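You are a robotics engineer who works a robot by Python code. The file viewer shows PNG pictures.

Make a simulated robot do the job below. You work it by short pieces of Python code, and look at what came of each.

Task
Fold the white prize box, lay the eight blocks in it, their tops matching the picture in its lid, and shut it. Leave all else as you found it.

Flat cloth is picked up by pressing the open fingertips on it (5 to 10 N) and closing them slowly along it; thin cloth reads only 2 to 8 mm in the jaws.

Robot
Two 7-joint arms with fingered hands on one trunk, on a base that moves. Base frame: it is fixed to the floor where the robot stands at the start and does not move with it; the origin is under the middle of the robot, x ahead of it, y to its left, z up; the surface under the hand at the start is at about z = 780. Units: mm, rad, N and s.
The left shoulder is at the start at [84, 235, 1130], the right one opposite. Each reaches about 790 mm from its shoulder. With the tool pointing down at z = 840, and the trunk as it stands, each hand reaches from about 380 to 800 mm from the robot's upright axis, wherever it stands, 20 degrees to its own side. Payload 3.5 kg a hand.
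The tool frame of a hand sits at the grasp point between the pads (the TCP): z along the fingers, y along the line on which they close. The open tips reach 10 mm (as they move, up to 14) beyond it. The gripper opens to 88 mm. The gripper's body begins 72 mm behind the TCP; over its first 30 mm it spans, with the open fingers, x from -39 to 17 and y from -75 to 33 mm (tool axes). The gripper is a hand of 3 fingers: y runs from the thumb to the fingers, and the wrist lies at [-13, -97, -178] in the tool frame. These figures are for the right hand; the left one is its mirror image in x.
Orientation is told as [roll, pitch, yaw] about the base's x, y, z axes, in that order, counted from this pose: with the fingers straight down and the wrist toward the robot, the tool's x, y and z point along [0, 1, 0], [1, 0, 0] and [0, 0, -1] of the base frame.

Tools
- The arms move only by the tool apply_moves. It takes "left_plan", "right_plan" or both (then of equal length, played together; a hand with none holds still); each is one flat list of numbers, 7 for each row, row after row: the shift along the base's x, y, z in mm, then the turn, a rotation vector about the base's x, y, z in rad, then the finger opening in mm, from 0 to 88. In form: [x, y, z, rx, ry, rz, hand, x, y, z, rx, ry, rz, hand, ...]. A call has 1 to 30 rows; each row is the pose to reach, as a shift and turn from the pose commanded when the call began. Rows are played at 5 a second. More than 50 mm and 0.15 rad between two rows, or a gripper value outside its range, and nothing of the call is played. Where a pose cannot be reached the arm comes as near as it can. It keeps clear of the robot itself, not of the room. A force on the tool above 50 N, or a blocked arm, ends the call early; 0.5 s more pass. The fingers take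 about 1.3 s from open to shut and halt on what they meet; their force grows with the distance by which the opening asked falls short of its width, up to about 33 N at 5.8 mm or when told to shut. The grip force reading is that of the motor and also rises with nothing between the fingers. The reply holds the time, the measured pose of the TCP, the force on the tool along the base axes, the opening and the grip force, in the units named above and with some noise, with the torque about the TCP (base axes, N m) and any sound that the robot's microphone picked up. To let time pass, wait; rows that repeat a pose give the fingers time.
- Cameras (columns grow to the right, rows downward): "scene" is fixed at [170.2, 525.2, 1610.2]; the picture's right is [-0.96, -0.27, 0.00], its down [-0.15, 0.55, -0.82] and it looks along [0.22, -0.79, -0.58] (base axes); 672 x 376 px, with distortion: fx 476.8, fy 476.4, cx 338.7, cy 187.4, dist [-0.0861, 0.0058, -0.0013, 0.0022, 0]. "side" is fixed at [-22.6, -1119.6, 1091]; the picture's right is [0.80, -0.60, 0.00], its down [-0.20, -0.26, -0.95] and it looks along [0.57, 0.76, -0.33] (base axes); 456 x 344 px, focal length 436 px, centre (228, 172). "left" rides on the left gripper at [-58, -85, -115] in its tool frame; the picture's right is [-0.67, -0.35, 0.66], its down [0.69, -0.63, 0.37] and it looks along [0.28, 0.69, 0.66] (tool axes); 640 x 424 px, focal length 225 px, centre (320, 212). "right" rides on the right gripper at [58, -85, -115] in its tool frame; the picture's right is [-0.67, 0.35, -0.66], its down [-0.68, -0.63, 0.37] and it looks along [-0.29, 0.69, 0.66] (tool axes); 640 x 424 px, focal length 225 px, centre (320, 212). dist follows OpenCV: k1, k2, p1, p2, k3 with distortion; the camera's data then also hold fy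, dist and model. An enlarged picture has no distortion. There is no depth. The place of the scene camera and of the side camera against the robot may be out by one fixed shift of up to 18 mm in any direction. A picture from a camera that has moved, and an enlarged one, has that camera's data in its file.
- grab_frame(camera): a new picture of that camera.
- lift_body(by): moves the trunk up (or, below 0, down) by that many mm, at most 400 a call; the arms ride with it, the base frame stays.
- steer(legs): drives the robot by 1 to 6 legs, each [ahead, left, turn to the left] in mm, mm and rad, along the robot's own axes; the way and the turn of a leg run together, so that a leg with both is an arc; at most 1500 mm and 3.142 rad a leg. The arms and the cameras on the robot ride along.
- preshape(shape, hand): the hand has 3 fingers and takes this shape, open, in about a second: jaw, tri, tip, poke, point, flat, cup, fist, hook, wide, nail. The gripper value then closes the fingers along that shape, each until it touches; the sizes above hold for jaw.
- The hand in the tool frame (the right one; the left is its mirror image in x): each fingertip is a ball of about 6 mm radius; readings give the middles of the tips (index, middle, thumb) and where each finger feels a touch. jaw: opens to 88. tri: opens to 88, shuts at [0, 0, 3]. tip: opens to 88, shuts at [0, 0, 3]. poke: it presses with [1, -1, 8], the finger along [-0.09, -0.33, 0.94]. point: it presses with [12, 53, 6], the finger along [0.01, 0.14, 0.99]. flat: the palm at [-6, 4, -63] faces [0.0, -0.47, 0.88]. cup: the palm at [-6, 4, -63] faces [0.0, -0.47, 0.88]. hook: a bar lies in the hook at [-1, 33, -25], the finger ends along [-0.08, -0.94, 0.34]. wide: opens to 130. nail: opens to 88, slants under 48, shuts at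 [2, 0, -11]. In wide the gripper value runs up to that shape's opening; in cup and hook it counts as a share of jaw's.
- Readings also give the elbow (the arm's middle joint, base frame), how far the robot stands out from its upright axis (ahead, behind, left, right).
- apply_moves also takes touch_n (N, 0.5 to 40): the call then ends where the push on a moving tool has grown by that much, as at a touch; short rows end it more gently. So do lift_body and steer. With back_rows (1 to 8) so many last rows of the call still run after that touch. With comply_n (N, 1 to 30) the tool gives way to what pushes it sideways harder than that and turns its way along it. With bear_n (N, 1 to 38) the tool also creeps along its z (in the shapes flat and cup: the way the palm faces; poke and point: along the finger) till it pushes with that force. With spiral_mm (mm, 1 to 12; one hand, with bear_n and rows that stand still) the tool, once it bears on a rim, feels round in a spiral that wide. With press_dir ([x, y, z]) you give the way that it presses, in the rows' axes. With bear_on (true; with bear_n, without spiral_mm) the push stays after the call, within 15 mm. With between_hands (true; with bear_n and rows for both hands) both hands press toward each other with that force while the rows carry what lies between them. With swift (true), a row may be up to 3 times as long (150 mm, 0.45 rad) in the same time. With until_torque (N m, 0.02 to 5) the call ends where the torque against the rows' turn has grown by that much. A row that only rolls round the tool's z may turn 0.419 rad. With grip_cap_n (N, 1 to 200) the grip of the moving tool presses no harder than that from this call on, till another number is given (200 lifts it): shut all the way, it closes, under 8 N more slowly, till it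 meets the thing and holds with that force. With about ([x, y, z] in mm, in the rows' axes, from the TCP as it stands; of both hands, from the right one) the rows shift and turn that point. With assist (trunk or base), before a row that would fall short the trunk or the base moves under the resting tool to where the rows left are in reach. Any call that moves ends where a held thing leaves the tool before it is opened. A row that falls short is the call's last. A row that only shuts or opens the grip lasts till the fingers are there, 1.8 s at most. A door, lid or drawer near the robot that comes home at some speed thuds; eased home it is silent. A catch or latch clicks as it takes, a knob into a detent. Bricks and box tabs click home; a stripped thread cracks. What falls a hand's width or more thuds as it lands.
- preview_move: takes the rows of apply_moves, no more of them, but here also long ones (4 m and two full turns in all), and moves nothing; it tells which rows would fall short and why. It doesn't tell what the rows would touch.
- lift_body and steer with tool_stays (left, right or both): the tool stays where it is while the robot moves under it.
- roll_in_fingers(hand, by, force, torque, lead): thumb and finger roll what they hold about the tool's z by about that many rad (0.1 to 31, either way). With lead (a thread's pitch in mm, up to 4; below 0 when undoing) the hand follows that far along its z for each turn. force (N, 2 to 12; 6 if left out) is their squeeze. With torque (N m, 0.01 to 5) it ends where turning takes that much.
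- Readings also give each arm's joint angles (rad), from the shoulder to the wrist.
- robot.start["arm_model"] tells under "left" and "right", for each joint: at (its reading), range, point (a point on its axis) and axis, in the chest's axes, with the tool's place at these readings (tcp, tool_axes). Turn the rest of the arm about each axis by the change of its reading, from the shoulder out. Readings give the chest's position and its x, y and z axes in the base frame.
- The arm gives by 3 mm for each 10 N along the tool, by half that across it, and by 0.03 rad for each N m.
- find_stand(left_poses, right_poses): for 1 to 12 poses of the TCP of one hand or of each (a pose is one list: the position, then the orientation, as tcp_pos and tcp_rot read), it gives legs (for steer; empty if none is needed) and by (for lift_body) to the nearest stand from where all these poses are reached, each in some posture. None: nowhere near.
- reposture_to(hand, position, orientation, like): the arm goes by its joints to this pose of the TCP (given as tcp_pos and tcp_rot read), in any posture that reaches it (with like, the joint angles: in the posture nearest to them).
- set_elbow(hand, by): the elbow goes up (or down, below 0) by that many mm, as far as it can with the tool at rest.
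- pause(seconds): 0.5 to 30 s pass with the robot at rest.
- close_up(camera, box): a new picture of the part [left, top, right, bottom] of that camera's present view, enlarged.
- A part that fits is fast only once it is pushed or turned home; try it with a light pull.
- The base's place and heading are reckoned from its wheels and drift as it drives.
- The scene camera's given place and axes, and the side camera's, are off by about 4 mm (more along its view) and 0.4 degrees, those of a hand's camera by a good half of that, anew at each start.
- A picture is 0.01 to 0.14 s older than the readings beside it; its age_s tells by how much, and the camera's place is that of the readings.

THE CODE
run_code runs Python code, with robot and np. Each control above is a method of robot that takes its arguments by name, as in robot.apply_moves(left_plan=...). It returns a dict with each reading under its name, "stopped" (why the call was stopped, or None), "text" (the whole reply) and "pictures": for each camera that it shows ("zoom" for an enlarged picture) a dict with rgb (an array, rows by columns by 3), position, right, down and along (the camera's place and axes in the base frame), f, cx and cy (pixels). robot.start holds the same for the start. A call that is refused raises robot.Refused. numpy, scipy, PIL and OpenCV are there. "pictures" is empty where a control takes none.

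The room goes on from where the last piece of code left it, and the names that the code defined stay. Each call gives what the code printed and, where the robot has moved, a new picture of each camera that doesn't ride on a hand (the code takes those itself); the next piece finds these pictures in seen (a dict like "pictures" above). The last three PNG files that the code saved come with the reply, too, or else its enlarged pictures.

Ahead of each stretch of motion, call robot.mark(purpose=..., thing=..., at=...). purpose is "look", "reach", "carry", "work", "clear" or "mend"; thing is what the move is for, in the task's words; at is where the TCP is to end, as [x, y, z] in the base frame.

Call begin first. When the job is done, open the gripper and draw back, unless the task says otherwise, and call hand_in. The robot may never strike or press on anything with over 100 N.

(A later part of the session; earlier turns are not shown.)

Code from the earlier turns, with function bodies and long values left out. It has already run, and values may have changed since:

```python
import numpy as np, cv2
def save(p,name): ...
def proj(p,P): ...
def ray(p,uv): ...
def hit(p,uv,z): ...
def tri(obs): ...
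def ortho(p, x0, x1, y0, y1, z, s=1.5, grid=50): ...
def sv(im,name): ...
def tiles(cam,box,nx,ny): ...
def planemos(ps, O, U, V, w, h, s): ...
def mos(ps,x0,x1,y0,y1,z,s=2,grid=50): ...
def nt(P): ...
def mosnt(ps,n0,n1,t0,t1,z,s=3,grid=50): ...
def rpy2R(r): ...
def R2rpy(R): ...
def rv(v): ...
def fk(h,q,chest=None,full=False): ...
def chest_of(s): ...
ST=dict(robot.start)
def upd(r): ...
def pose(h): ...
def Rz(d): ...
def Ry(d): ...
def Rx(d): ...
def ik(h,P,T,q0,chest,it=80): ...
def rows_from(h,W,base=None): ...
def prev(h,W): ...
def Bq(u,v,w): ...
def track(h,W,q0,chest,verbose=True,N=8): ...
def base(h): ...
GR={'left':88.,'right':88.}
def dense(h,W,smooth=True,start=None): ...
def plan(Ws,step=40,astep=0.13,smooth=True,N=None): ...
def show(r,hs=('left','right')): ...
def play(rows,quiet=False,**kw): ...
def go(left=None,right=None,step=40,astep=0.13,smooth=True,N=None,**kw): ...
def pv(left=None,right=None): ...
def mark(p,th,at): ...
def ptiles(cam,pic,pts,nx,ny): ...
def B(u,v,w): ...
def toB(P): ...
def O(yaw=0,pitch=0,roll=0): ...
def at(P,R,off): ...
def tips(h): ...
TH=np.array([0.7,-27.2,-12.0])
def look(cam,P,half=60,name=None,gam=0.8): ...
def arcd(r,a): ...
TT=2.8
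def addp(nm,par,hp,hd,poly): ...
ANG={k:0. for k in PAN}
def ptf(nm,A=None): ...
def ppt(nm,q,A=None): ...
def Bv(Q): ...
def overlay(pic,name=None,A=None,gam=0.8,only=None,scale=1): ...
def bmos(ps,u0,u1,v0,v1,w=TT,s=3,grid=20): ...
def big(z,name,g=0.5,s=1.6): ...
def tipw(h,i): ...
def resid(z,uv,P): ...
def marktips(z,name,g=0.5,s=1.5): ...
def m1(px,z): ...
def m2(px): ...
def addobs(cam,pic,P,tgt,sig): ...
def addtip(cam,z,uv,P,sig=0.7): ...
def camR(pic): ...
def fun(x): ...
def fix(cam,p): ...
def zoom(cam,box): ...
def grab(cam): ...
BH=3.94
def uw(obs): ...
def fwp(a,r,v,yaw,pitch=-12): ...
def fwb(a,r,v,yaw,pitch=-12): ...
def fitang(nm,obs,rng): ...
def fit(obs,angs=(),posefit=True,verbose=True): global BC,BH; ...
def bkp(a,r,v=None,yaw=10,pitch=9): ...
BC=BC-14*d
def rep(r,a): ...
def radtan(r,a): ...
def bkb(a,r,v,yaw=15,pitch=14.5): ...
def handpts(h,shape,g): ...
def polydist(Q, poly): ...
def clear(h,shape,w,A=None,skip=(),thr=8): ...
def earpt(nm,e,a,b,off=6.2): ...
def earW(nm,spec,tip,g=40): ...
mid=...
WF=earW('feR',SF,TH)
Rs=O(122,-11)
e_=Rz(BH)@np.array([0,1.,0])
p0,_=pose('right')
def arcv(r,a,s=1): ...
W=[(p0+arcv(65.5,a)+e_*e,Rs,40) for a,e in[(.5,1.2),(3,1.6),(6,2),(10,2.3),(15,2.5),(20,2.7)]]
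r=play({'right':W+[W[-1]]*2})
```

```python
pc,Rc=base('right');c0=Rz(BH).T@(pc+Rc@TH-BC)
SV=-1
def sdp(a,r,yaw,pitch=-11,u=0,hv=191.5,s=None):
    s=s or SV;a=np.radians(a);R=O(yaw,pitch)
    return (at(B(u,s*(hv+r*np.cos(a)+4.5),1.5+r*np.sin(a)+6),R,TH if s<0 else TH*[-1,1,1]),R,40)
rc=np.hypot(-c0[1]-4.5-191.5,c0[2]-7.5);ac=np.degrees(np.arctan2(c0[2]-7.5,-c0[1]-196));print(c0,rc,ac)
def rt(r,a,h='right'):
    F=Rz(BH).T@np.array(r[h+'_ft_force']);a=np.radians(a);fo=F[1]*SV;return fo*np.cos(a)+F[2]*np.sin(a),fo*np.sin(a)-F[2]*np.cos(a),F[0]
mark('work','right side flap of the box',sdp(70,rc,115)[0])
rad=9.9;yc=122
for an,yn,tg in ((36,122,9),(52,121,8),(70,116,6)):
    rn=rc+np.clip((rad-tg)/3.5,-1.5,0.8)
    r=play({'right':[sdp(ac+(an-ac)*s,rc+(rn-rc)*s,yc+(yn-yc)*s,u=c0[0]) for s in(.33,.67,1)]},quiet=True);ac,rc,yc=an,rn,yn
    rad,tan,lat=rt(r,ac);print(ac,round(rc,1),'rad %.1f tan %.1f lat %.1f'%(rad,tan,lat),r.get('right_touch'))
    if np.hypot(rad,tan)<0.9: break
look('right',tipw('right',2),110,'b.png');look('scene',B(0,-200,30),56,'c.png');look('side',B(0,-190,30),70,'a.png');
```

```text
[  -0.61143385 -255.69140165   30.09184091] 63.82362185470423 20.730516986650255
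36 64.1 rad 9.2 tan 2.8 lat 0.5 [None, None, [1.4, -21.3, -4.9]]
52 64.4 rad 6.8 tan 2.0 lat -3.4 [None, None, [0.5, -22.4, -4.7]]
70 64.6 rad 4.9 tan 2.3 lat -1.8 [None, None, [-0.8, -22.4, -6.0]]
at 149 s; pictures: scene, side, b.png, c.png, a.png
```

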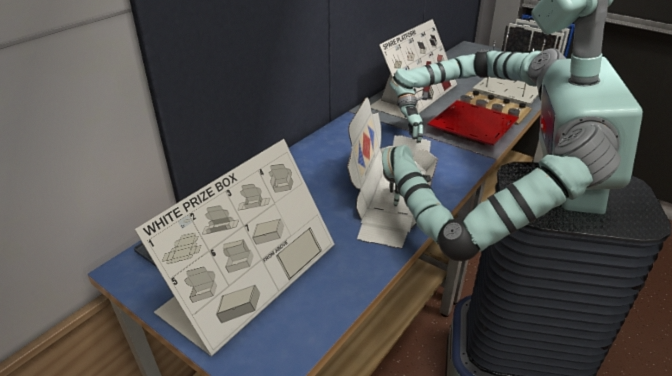

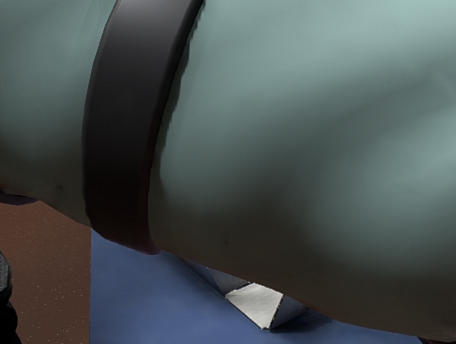

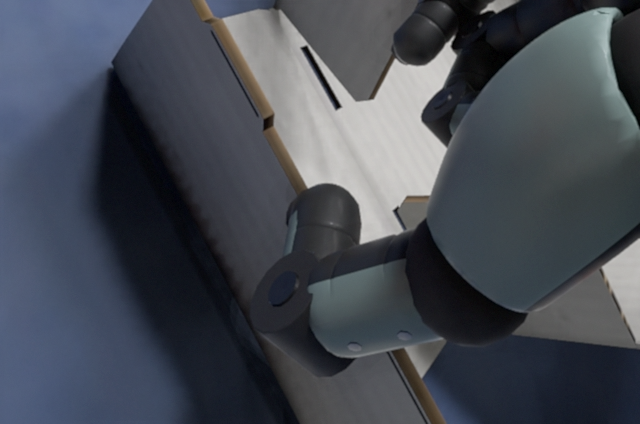

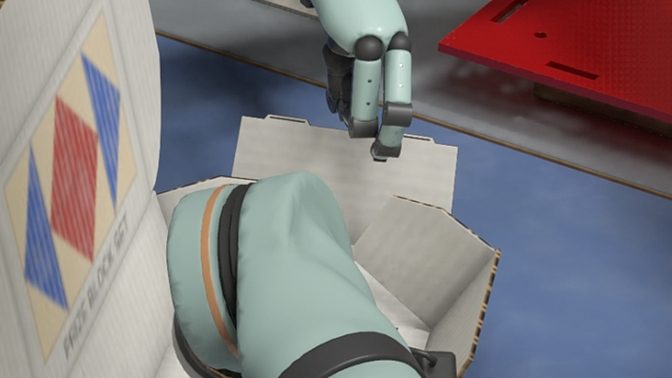

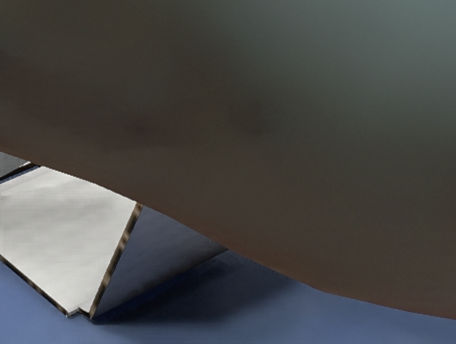

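```python
def sdb(a,r,yaw,pitch=-11,u=0,s=None):
    s=s or SV;a=np.radians(a);R=O(yaw,pitch)
    return (at(B(u,s*(191.5+r*np.cos(a)+7.4*np.sin(a)),4+r*np.sin(a)-7.4*np.cos(a)),R,TH if s<0 else TH*[-1,1,1]),R,40)
pc,Rc=base('right');print(toB(pc+Rc@TH),toB(sdb(73,68,116)[0]+Rc@TH))
SP=[(80,66,111,-11),(89,61,104,-11),(99,57,97,-12),(112,55,92,-13),(126,54,90,-15),(140,54,90,-17),(150,54,90,-18),(156,54,90,-18)]
W=[sdb(*k) for k in SP]
for k,w in zip(SP,W): print(k[0],toB(w[0]+w[1]@TH),clear('right','nail',w,dict(ANG,ridR=k[0]/2,inR=k[0]/2)))
print(pv(None,W))
```

```text
[  -0.6 -218.1   68.2] [  -0.  -218.5   66.9]
80 [   0.  -210.2   67.7] {'inR/th0': -2}
89 [   0.  -200.    64.9] {'inR/th0': -2}
99 [  -0.  -189.9   61.5] {'inR/th0': -2}
112 [   0.  -177.8   57.8] {'inR/th0': -2}
126 [  -0.  -165.7   52. ] {'inR/th0': -2}
140 [   0.  -154.9   44.4] {'inR/th0': -2}
150 [  -0.  -148.4   37.4] {'inR/th0': -3, 'inR/th1': 7}
156 [   0.  -145.2   32.7] {'inR/th0': -3, 'inR/th1': 5}
['every row is in reach']
at 149 s; pictures: scene, side
```

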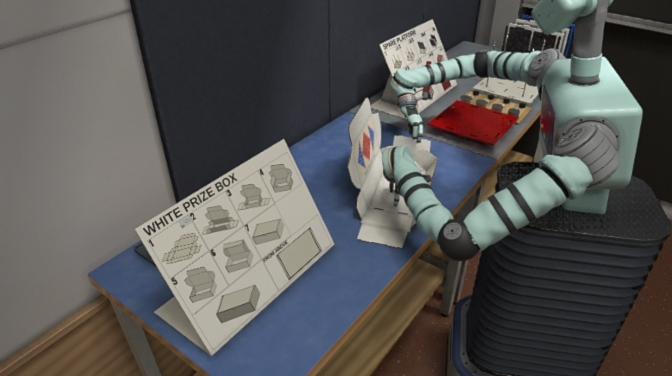

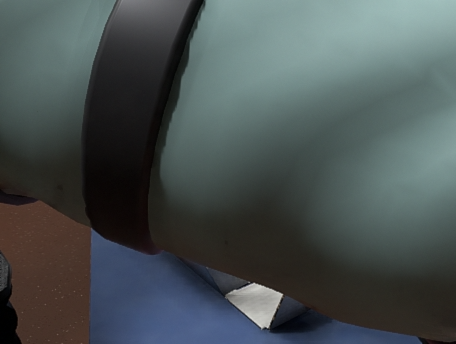

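```python
W=W[:-1]+[sdb(154,54,90,-18)]
mark('work','right side flap of the box',W[-1][0])
r=play({'right':W+[W[-1]]*2});print(rt(r,154))
ANG.update(ridR=70,inR=85)
overlay(grab('right'),'b.png',scale=1.5);overlay(look('left',B(0,-140,30),100),'c.png',scale=1.5);overlay(look('side',B(0,-170,20),70),'a.png',scale=2,only=['ridR','outR','inR']);
```

```text
t 151.1 stopped: None
  right [301.2, -762.6, 811.4] [0.0, -0.321, 1.553] F [0.5, -0.9, 1.3] w 42.3 gf 0.1
  | left_mean force: [-1.74, 3.87, 21.58]
  | left_touch: [[-7.8, 33.0, 9.5], [8.5, 31.7, 10.5], -]
  | right_mean force: [0.19, -1.04, 1.25]
  | right_touch: [-, -, [0.5, -22.2, -4.6]]
  | right joints allow a turn about the tool's z of: [0.524, -3.665]
(np.float64(-0.22924303531504053), np.float64(1.5581918216426454), np.float64(0.5191202921534869))
at 151 s; pictures: scene, side, b.png, c.png, a.png
```

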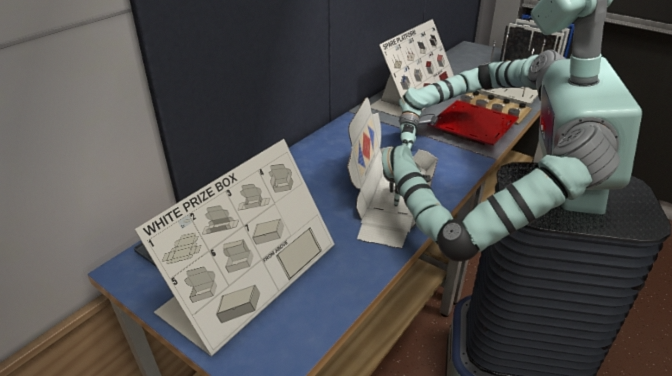

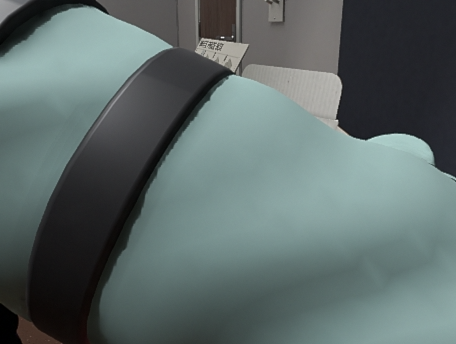

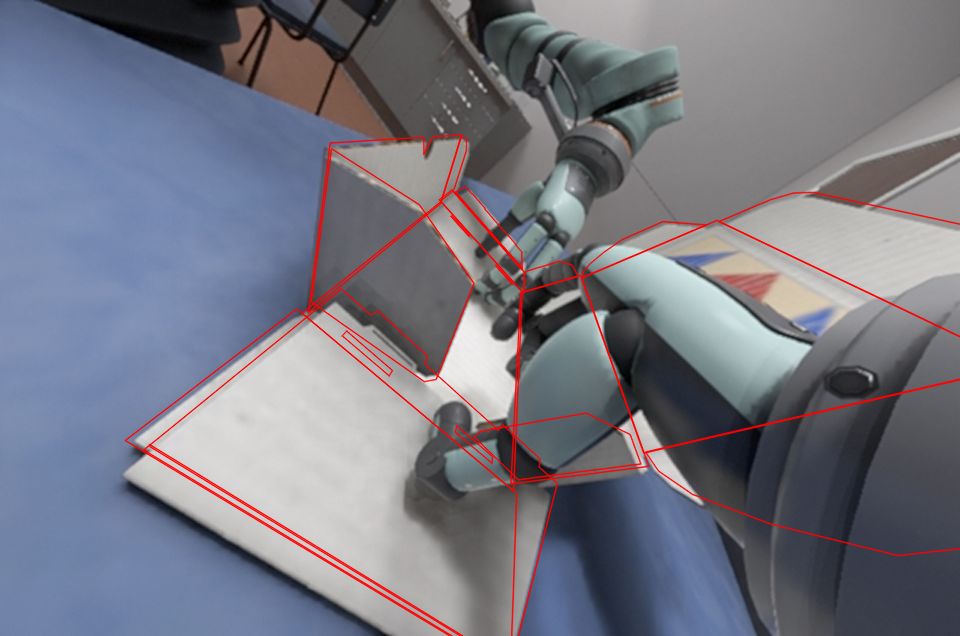

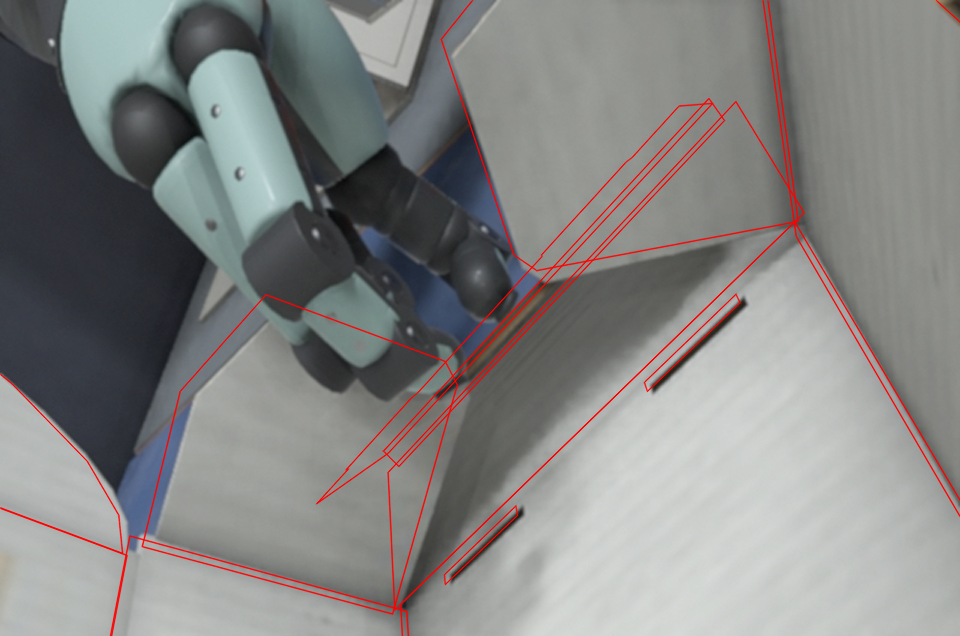

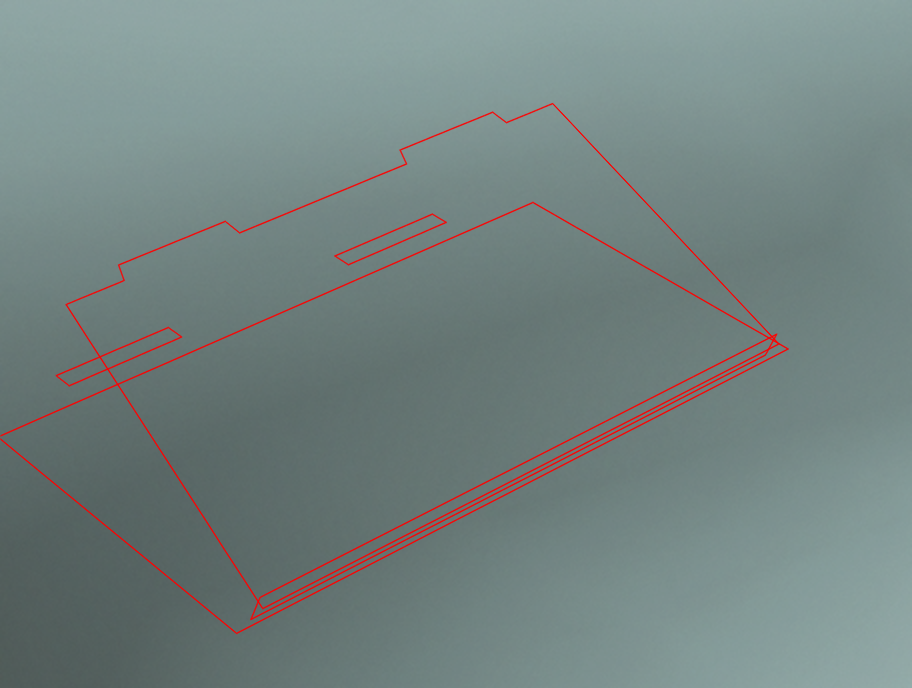

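```python
W=[sdb(*k) for k in[(142,52,90,-17),(126,52,90,-15),(108,54,90,-13),(90,57,90,-12),(74,62,90,-12)]]
W+=[(at(B(0,-232,86),O(90,-14),TH),O(90,-14),40),(at(B(0,-262,92),O(90,-18),TH),O(90,-18),40)]
mark('clear','right side flap of the box',W[-1][0])
r=go(right=W,step=16)
ANG.update(ridR=15,inR=62,outR=1)
Rg=grab('right');overlay(Rg,'b.png',scale=1.5);zs=look('scene',B(0,-170,30),56);overlay(zs,'c.png',scale=1.5);zd=look('side',B(0,-190,20),70);overlay(zd,'a.png',scale=2,only=['ridR','outR','inR']);
```

```text
t 153.5 stopped: None
  right [297.9, -876.8, 869.4] [0.003, -0.321, 1.554] F [-0.1, -0.7, -0.1] w 42.3 gf 0.1
  | left_touch: [[-9.3, 32.6, 10.2], [6.9, 30.6, 10.3], -]
  | right joints allow a turn about the tool's z of: [0.873, -0.698]
at 153 s; pictures: scene, side, b.png, c.png, a.png
```

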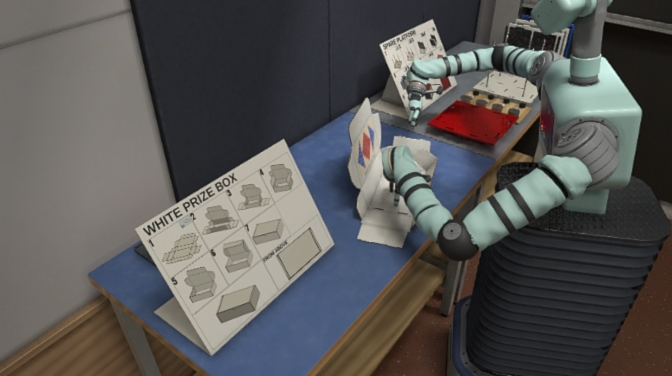

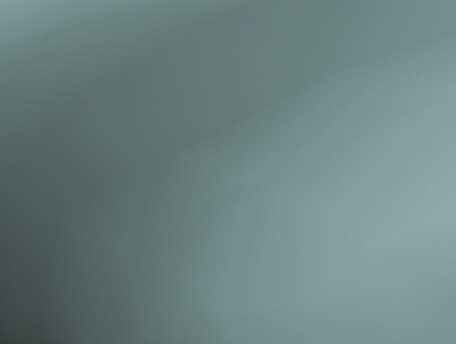

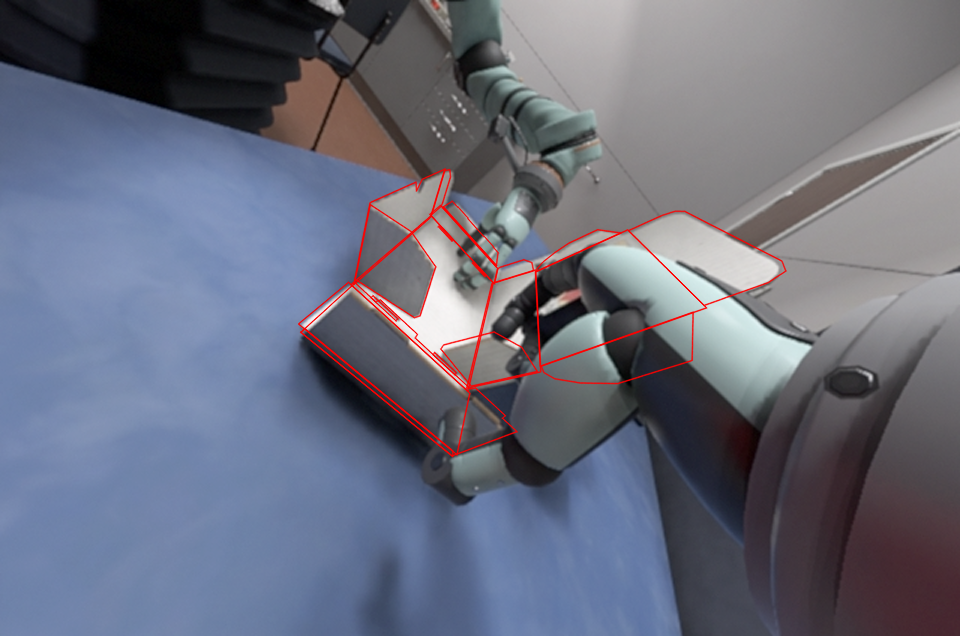

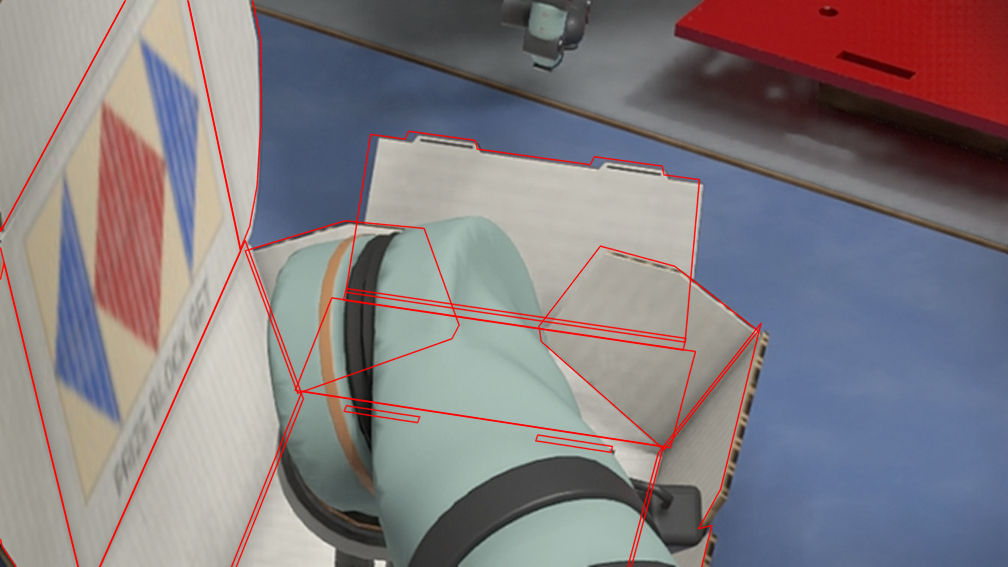

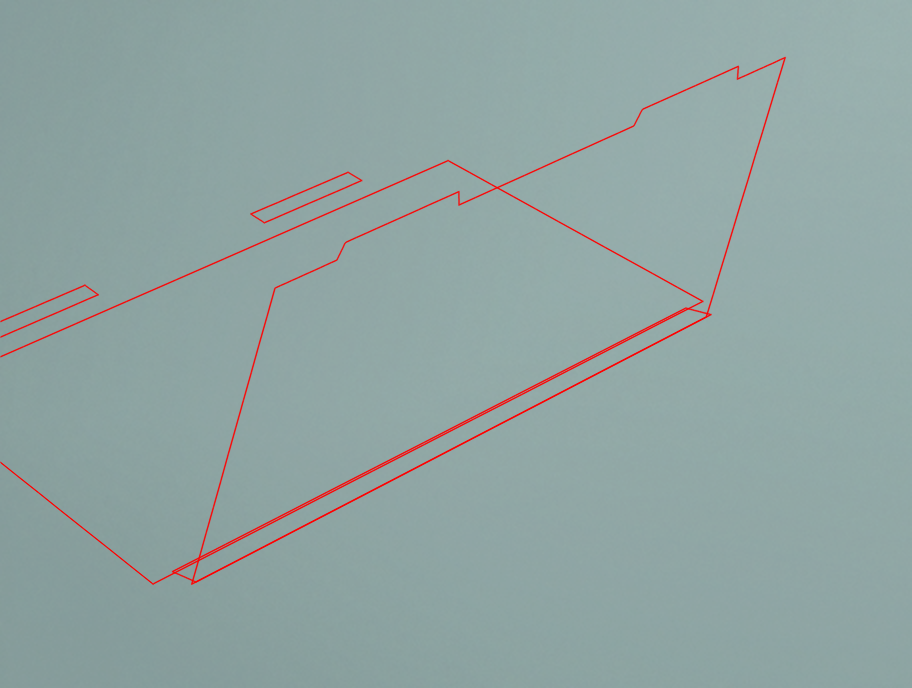

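```python
k=1/1.5
ANG.update(ridR=15,inR=62,outR=1)
fit([(zs,'inR',(61,-257.8),(377*k,138*k)),(zs,'inR',(-61,-257.8),(703*k,185*k)),(Rg,'inR',(-61,-257.8),(349*k,291*k)),(Rg,'inR',(61,-257.8),(509*k,428*k)),(Rg,'outR',(-68.5,-189),(299*k,328*k)),(grab('left'),'base',(35,115.5),(477*k,565*k)),(grab('left'),'base',(-35,115.5),(648*k,527*k))],angs=['inR','outR'])
JT=np.array([0,-50,1.])
def S(i,w,u=0,s=None): s=s or SV;return B(u,s*(122.5-i),w)
def Os(pitch,s=None,dy=0): s=s or SV;return O(-s*(90+dy),pitch)
def raisep(phi,p,q,pitch,g=88,u=0):
    a=np.radians(phi);R=Os(pitch);T=S(-(p*np.cos(a)-q*np.sin(a)),1.4+p*np.sin(a)+q*np.cos(a),u)
    return (at(T,R,[0,-(g/2+6),1.5]),R,g)
def pinch(T,F,u=0):
    T=np.array(T,float);F=np.array(F,float);dv=F-T;R=Os(-np.degrees(np.arctan2(dv[1],dv[0])));c=(T+F)/2
    return (at(S(c[0],c[1],u),R,[0,0,2.5]),R,float(np.clip(np.linalg.norm(dv)-12,0,88)))
pre=[raisep(0,125,70,-26),raisep(0,104,28,-31),raisep(0,88,11,-32)]
RP=[(0,81,6.5,-32),(10,80,5,-33),(25,79,3,-35),(35,77.5,.5,-37),(45,73.5,-4,-38),(55,66,-7,-38),(67,58,-7.4,-38),(80,54,-7.4,-38),(90,52,-7.4,-38)]
for w in plan({'right':pre},step=15)['right']: 
    c=clear('right','jaw',(w[0],w[1],88))
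    if c: print('pre',c)
for k in RP:
    e=min(90,70+max(0,k[0]-50)/2);print(k[0],clear('right','jaw',raisep(*k),dict(ANG,outR=k[0],feR=e,beR=e)))
RL=[((-7.4,52),(50,94),15,63),((-7.4,52),(48,81),15,75),((-7.4,50),(45.7,56.6),20,100),((-7.4,43),(35.9,39),28,117),((-7.4,32),(23.8,27.5),45,120),((-7.4,25),(13.9,23),85,95)]
for T,F,a,b in RL: w=pinch(T,F);print(round(w[2]),clear('right','jaw',w,dict(ANG,outR=90,feR=90,beR=90,ridR=a,inR=b)))
allW=pre+[raisep(*k) for k in RP]+[pinch(T,F) for T,F,a,b in RL]
print(pv(None,allW));track('right',allW[2::3],ST['right_joint angles'],chest_of(ST),N=3);
for uv in [(439,46),(672,190),(545,0)]:pass
```

```text
[ 302.4 -647.2  780. ] -1.17 {'inR': np.float64(63.8), 'outR': np.float64(-1.3)} res [1.8 0.6 2.5 3.6 2.7 0.4 0.2]
pre {'inR/th0': 5, 'table/th0': 6}
0 {'ridR/th0': 3, 'inR/th0': 0, 'inR/th1': 4, 'inR/th2': 3, 'table/th0': 1}
10 {'outR/th0': 8, 'ridR/th0': 2, 'inR/th0': -1, 'inR/th1': 8}
25 {'outR/th0': 6, 'ridR/th0': 0, 'inR/th0': -1}
35 {'outR/th0': 5, 'ridR/th0': -2, 'inR/th0': -2}
45 {'outR/th0': 1, 'ridR/th0': -2, 'inR/th0': 0}
55 {'outR/th0': 0, 'ridR/th0': 0, 'ridR/th1': 7, 'inR/th0': 2, 'inR/th1': 7}
67 {'outR/th0': 0, 'outR/th1': 7, 'ridR/th0': 2, 'ridR/th1': 5, 'inR/th0': 5, 'inR/th1': 6}
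80 {'outR/th0': 0, 'outR/th1': 8, 'ridR/th0': 5, 'ridR/th1': 8}
90 {'outR/th0': 0, 'ridR/th0': 8}
59 {'outR/th0': 0, 'inR/ix0': 2, 'inR/md0': 2}
51 {'outR/th0': 0, 'inR/ix0': -1, 'inR/md0': -1}
42 {'outR/th0': 0, 'outR/th1': 6, 'ridR/th0': 6, 'ridR/th1': 6, 'inR/ix0': -1, 'inR/md0': -1}
31 {'outR/th0': 0, 'outR/th1': 3, 'ridR/th0': 5, 'ridR/th1': 3, 'inR/th1': 5, 'inR/ix0': 0, 'inR/md0': 0}
20 {'beR/th0': 8, 'outR/th0': 0, 'outR/th1': 2, 'ridR/th1': 3, 'inR/th1': 7, 'inR/ix0': -1, 'inR/md0': -1}
9 {'beR/md0': 4, 'outR/th0': 0, 'outR/th1': 6, 'outR/ix0': 6, 'outR/md0': 6, 'inR/th0': 6, 'inR/ix0': 0, 'inR/md0': 0}
['every row is in reach']
[ 299. -816.  820.] [ 0.54  1.09 -0.58  1.56  2.73 -1.25 -1.24] err0.000 elbow [   46. -1092.   984.]
[ 299. -800.  847.] [ 0.55  1.1  -0.56  1.61  2.76 -1.22 -1.21] err0.001 elbow [   48. -1093.   988.]
[ 300. -775.  863.] [ 0.57  1.07 -0.56  1.66  2.75 -1.17 -1.19] err0.000 elbow [   53. -1087.   983.]
[ 301. -739.  865.] [ 0.62  1.02 -0.61  1.7   2.66 -1.07 -1.15] err0.001 elbow [   67. -1075.   976.]
[ 300. -751.  836.] [ 0.98  1.16 -0.99  1.83  2.15 -1.   -0.63] err0.000 elbow [  115. -1074.  1049.]
[ 300. -766.  806.] [ 1.07  1.13 -1.12  1.82  1.97 -1.08 -0.44] err0.000 elbow [  132. -1061.  1057.]
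at 153 s; pictures: scene, side
```

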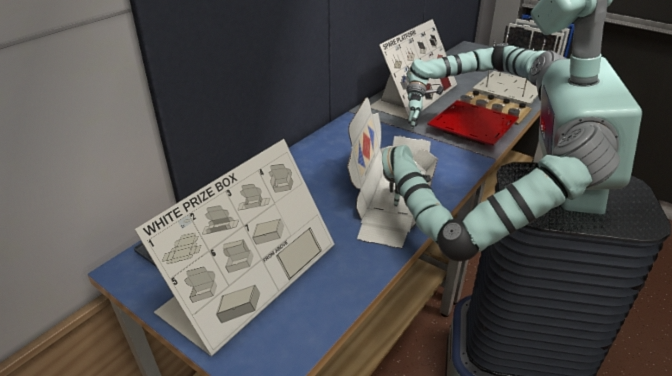

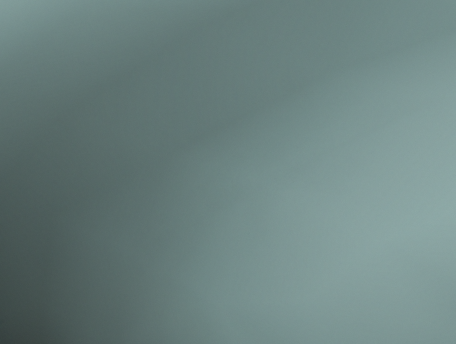

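```python
ANG.update(outR=0,inR=62.5)
mark('reach','right side wall of the box',pre[-1][0])
r=upd(robot.preshape(shape='jaw',hand='right'));GR['right']=88
go(right=pre[1:],step=25);print(tips('right'),ST['right_joint angles'],ST['right_elbow'])
look('right',tipw('right',2),70,'b.png');overlay(look('right',tipw('right',2),150),'a.png',scale=1.5);
```

```text
t 155.8 stopped: None
  right [297.1, -813.3, 819.0] [0.001, -0.564, 1.561] F [0.0, 0.1, 0.9] w 81.5 gf 0.1
  | left_touch: [-, [6.8, 31.1, 9.4], -]
  | right joints allow a turn about the tool's z of: [0.873, -3.316]
[[  -7.  -123.    63.4]
 [   6.9 -122.2   62.8]
 [  -1.1 -208.4   11.2]] [0.482, 1.002, -0.438, 1.566, 2.627, -1.344, -1.124] [40.1, -1081.7, 958.4]
at 158 s; pictures: scene, side, b.png, a.png
```

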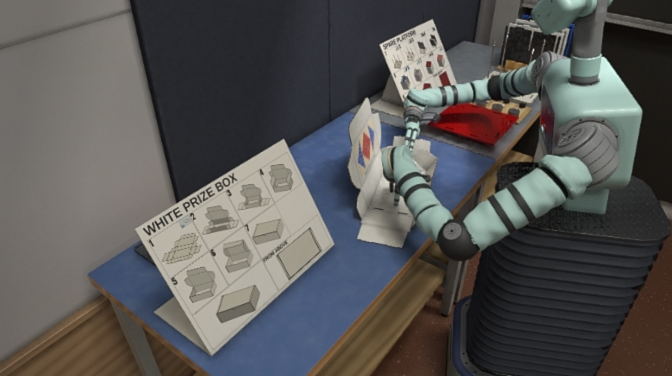

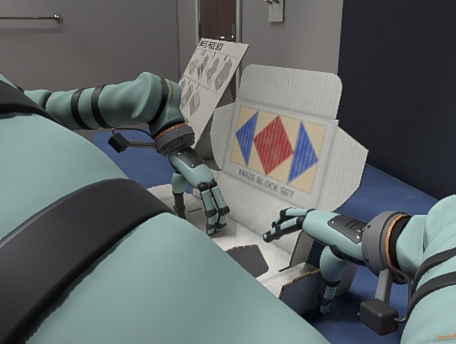

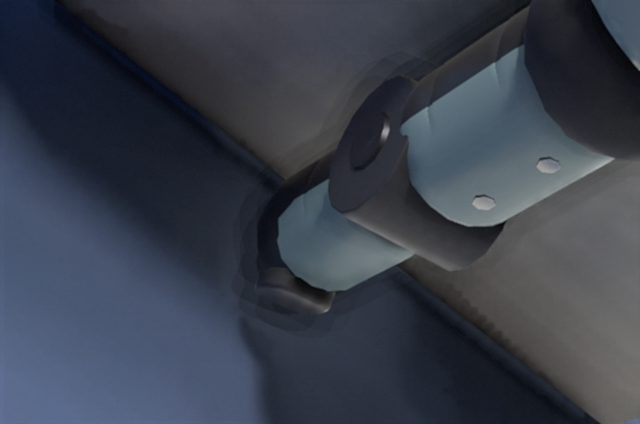

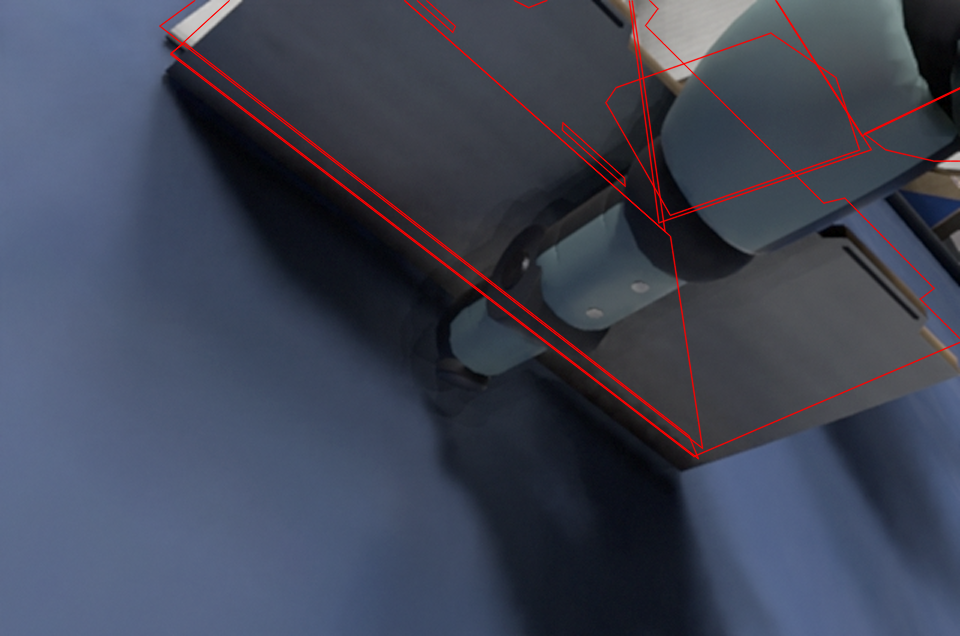

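```python
mark('work','right side wall of the box',raisep(25,79,3,-35)[0])
W=[raisep(0,p,q,-32) for p,q in[(85,8),(82.5,7.3),(81,7),(80,7),(79,7),(78,7),(77,7),(76,7)]]
r=play({'right':W},touch_n=6);print(tips('right'),r['right_fingertips'])
pc,Rc=pose('right');c=Rz(BH).T@(pc+Rc@np.array([0,-50,1.5])-BC);p_=-c[1]-122.5;q_=c[2]-1.4;print(p_,q_)
W=[raisep(a,p_-e,q_-f,pt) for a,e,f,pt in[(1,1.3,0,-32),(4,1.8,.3,-32),(9,2.2,.8,-33),(14,2.4,1.5,-33.5),(20,2.6,2.3,-34),(26,2.8,3,-35)]]
r=play({'right':W+[W[-1]]*2});print(tips('right'),rt(r,30))
ANG['outR']=26
overlay(look('right',tipw('right',2),150),'a.png',scale=1.5);overlay(look('left',B(0,-140,30),110),'c.png',scale=1.5);
```

```text
t 160.8 stopped: None
  right [298.9, -804.3, 814.4] [0.0, -0.559, 1.561] F [0.1, -2.0, 1.8] w 85.9 gf 0.0
  | left_touch: [-, [6.9, 30.7, 10.0], [-3.0, -34.8, 9.5]]
  | right_touch: [-, -, [1.3, -53.4, 3.4]]
  | right joints allow a turn about the tool's z of: [0.873, -3.316]
[[  -5.4 -113.8   58.6]
 [   8.5 -113.1   58. ]
 [  -0.4 -199.8    6.3]] [[4.6, 49.6, 2.5], [-9.3, 49.8, 3.3], [0.6, -51.1, 1.2]]
76.22224343607681 5.211387321856911
t 162.6 stopped: None
  right [299.6, -794.6, 844.0] [0.001, -0.604, 1.557] F [0.2, -7.9, 2.0] w 78.3 gf 0.1
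  | left_mean force: [0.24, 2.9, 21.81]
  | left_touch: [[-8.5, 33.5, 10.0], [7.8, 30.3, 10.5], -]
  | right_mean force: [-0.41, -7.46, 2.22]
  | right_touch: [-, -, [0.5, -49.0, 4.0]]
  | right joints allow a turn about the tool's z of: [0.873, -3.491]
[[  -4.7 -105.2   90.1]
 [   9.2 -104.5   89.6]
 [   1.  -188.8   34.9]] (np.float64(7.836634548532057), np.float64(2.2150819893772002), np.float64(0.3613457251588016))
at 165 s; pictures: scene, side, a.png, c.png
```

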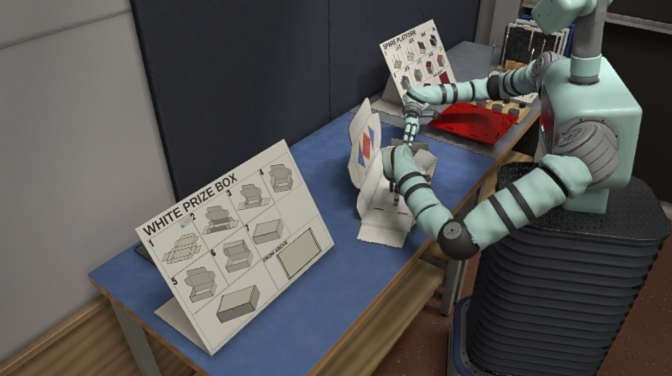

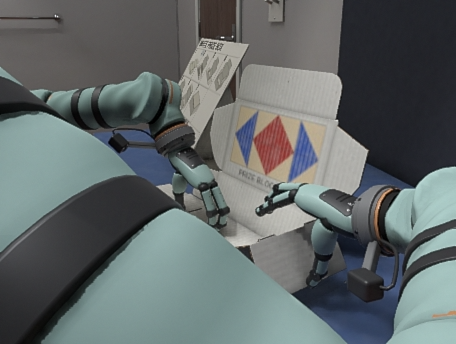

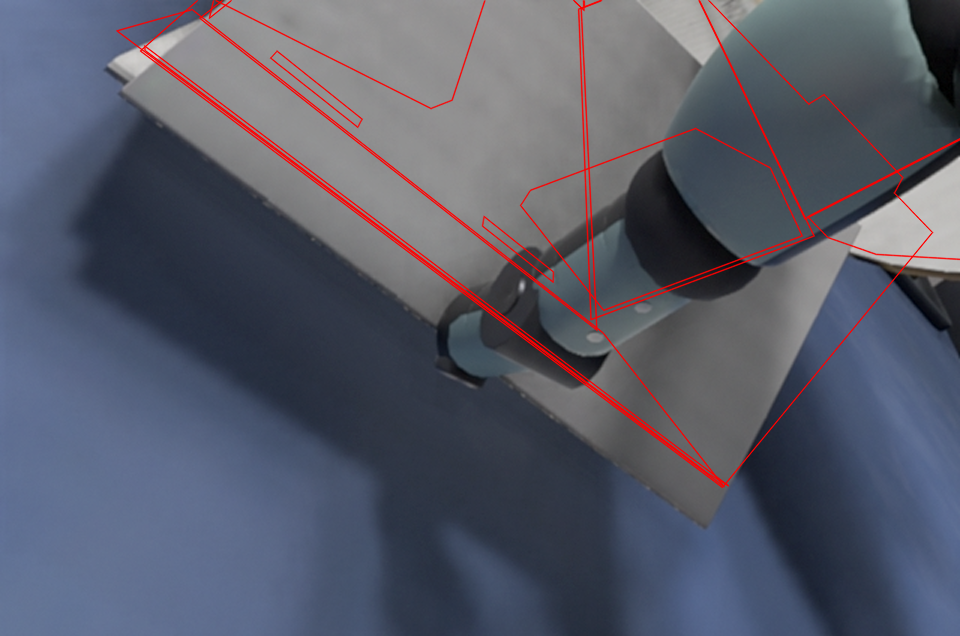

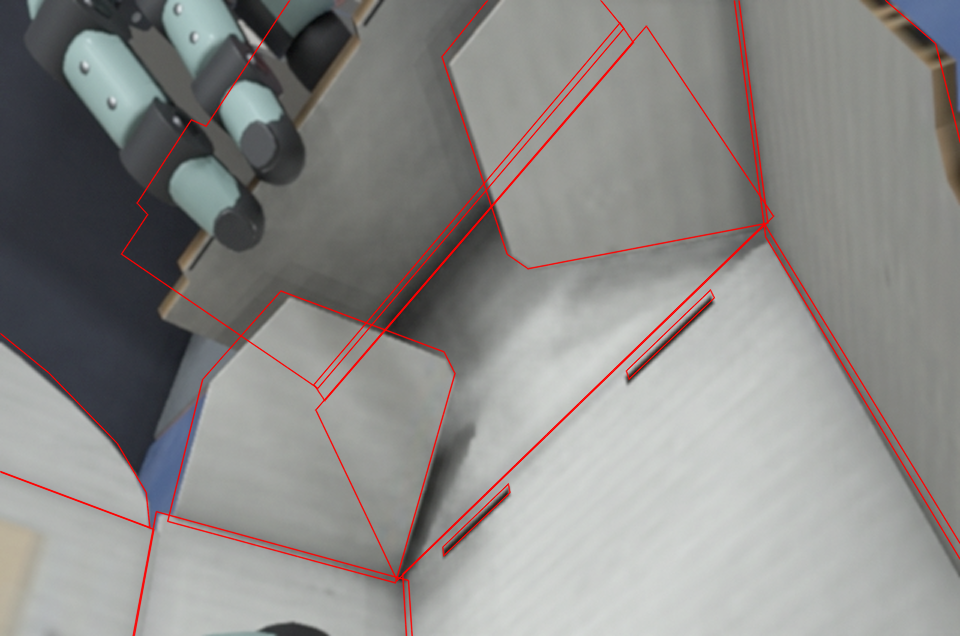

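```python
za=look('right',tipw('right',2),150);zc=look('left',B(0,-140,30),110);k=1/1.5
fit([(za,'outR',(-68.5,-189,TT),(107*k,66*k)),(za,'inR',(-64,-195,0),(121*k,92*k)),(za,'inR',(64,-195,0),(706*k,527*k)),(zc,'inR',(61,-257.8,TT),(163*k,317*k)),(zc,'inR',(47,-261,TT),(185*k,272*k)),(zc,'inR',(-21,-257.8,TT),(359*k,40*k))],angs=['outR','ridR','inR'],posefit=False)
overlay(za,'a.png',scale=1.5);overlay(zc,'c.png',scale=1.5);overlay(look('side',B(0,-170,40),70),'b.png',scale=2,only=['ridR','outR','inR'])
Rp,pp=ptf('inR');print('thumb in inner wall coords',(tips('right')[2]-pp)@Rp, 'tip',ppt('inR',(0,-261,TT)),'fold',ppt('inR',(0,-195,0)))
```

```text
[ 302.4 -647.2  780. ] -1.17 {'outR': np.float64(22.0), 'ridR': np.float64(9.8), 'inR': np.float64(88.2)} res [2.3 2.3 1.1 0.2 0.7 0.4]
thumb in inner wall coords [   1.         -199.81415442   -0.91288814] tip [   0.         -154.96373742   86.01360457] fold [   0.         -190.41901564   30.27525829]
at 170 s; pictures: a.png, c.png, b.png
```

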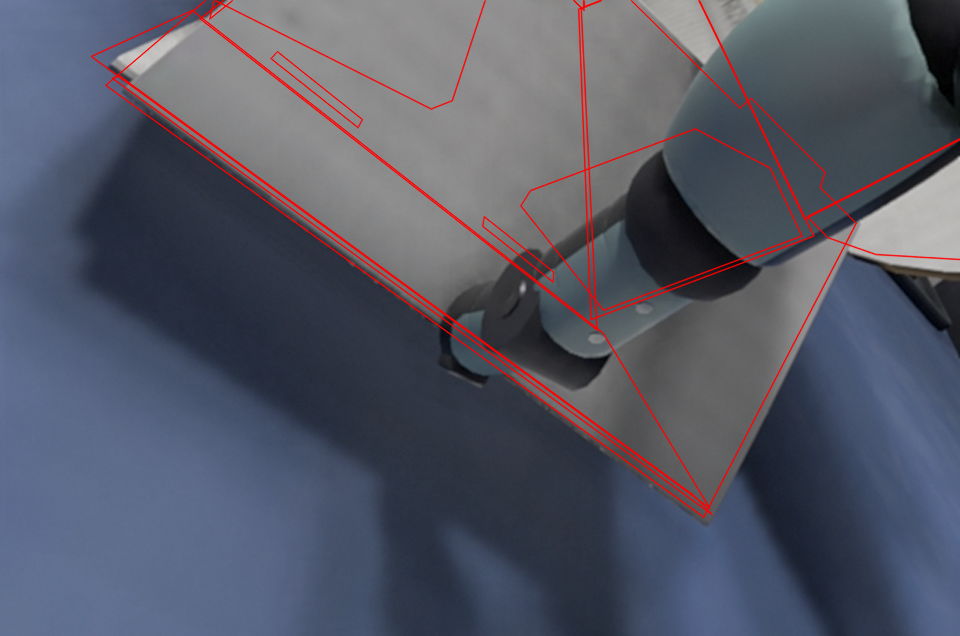

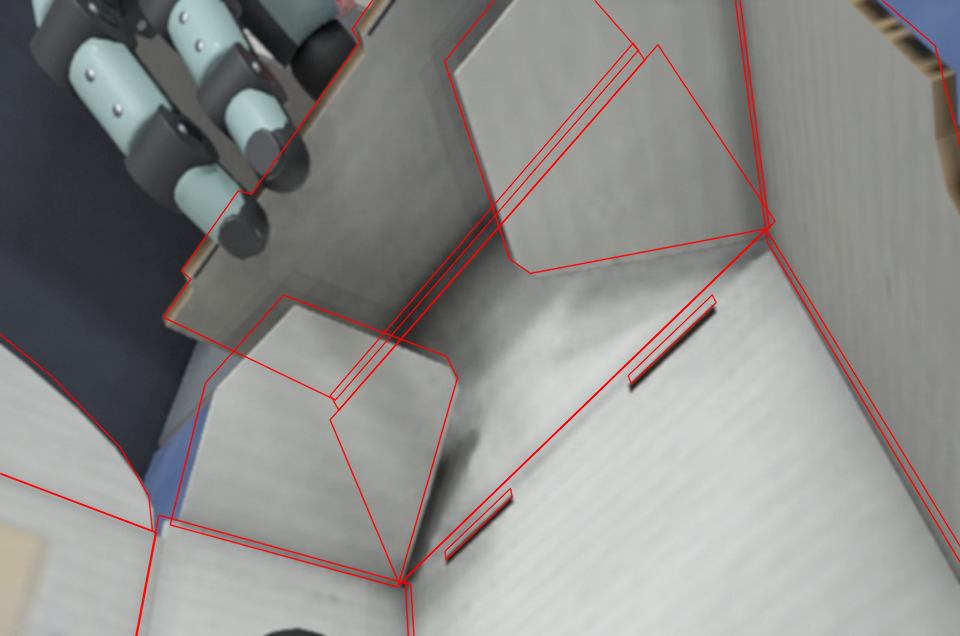

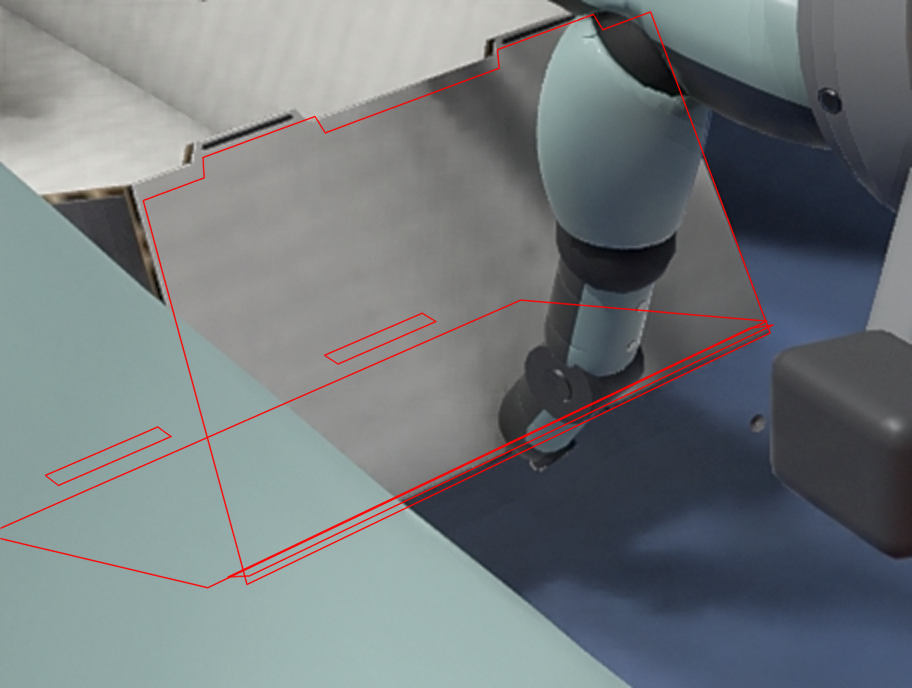

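```python
pp_=p_-2.8;qq=q_-3;print(pp_,qq)
mark('work','right side wall of the box',raisep(58,64,-6,-38)[0])
W=[raisep(a,pp_-e,qq-f,pt) for a,e,f,pt in[(32,.2,1,-36),(38,.5,2,-37),(44,1,3,-38)]]
r=play({'right':W});print(tips('right')[2],rt(r,45))
za=look('right',tipw('right',2),150);zc=look('left',B(0,-140,50),110)
ANG.update(outR=41)
overlay(za,'a.png',scale=1.5);overlay(zc,'c.png',scale=1.5);overlay(look('side',B(0,-160,50),70),'b.png',scale=2,only=['ridR','outR','inR']);
```

```text
73.42224343607681 2.211387321856911
t 171.8 stopped: None
  right [299.0, -784.7, 862.9] [-0.003, -0.649, 1.556] F [-0.2, -7.5, 5.7] w 77.8 gf 0.0
  | left_touch: [-, [6.6, 30.7, 10.4], -]
  | right_touch: [-, -, [1.0, -49.3, 4.7]]
  | right joints allow a turn about the tool's z of: [0.873, -1.047]
[  -0.6 -177.9   52.6] (np.float64(9.335591254020962), np.float64(1.274573948494318), np.float64(-0.0468741684400772))
at 176 s; pictures: scene, side, a.png, c.png, b.png
```

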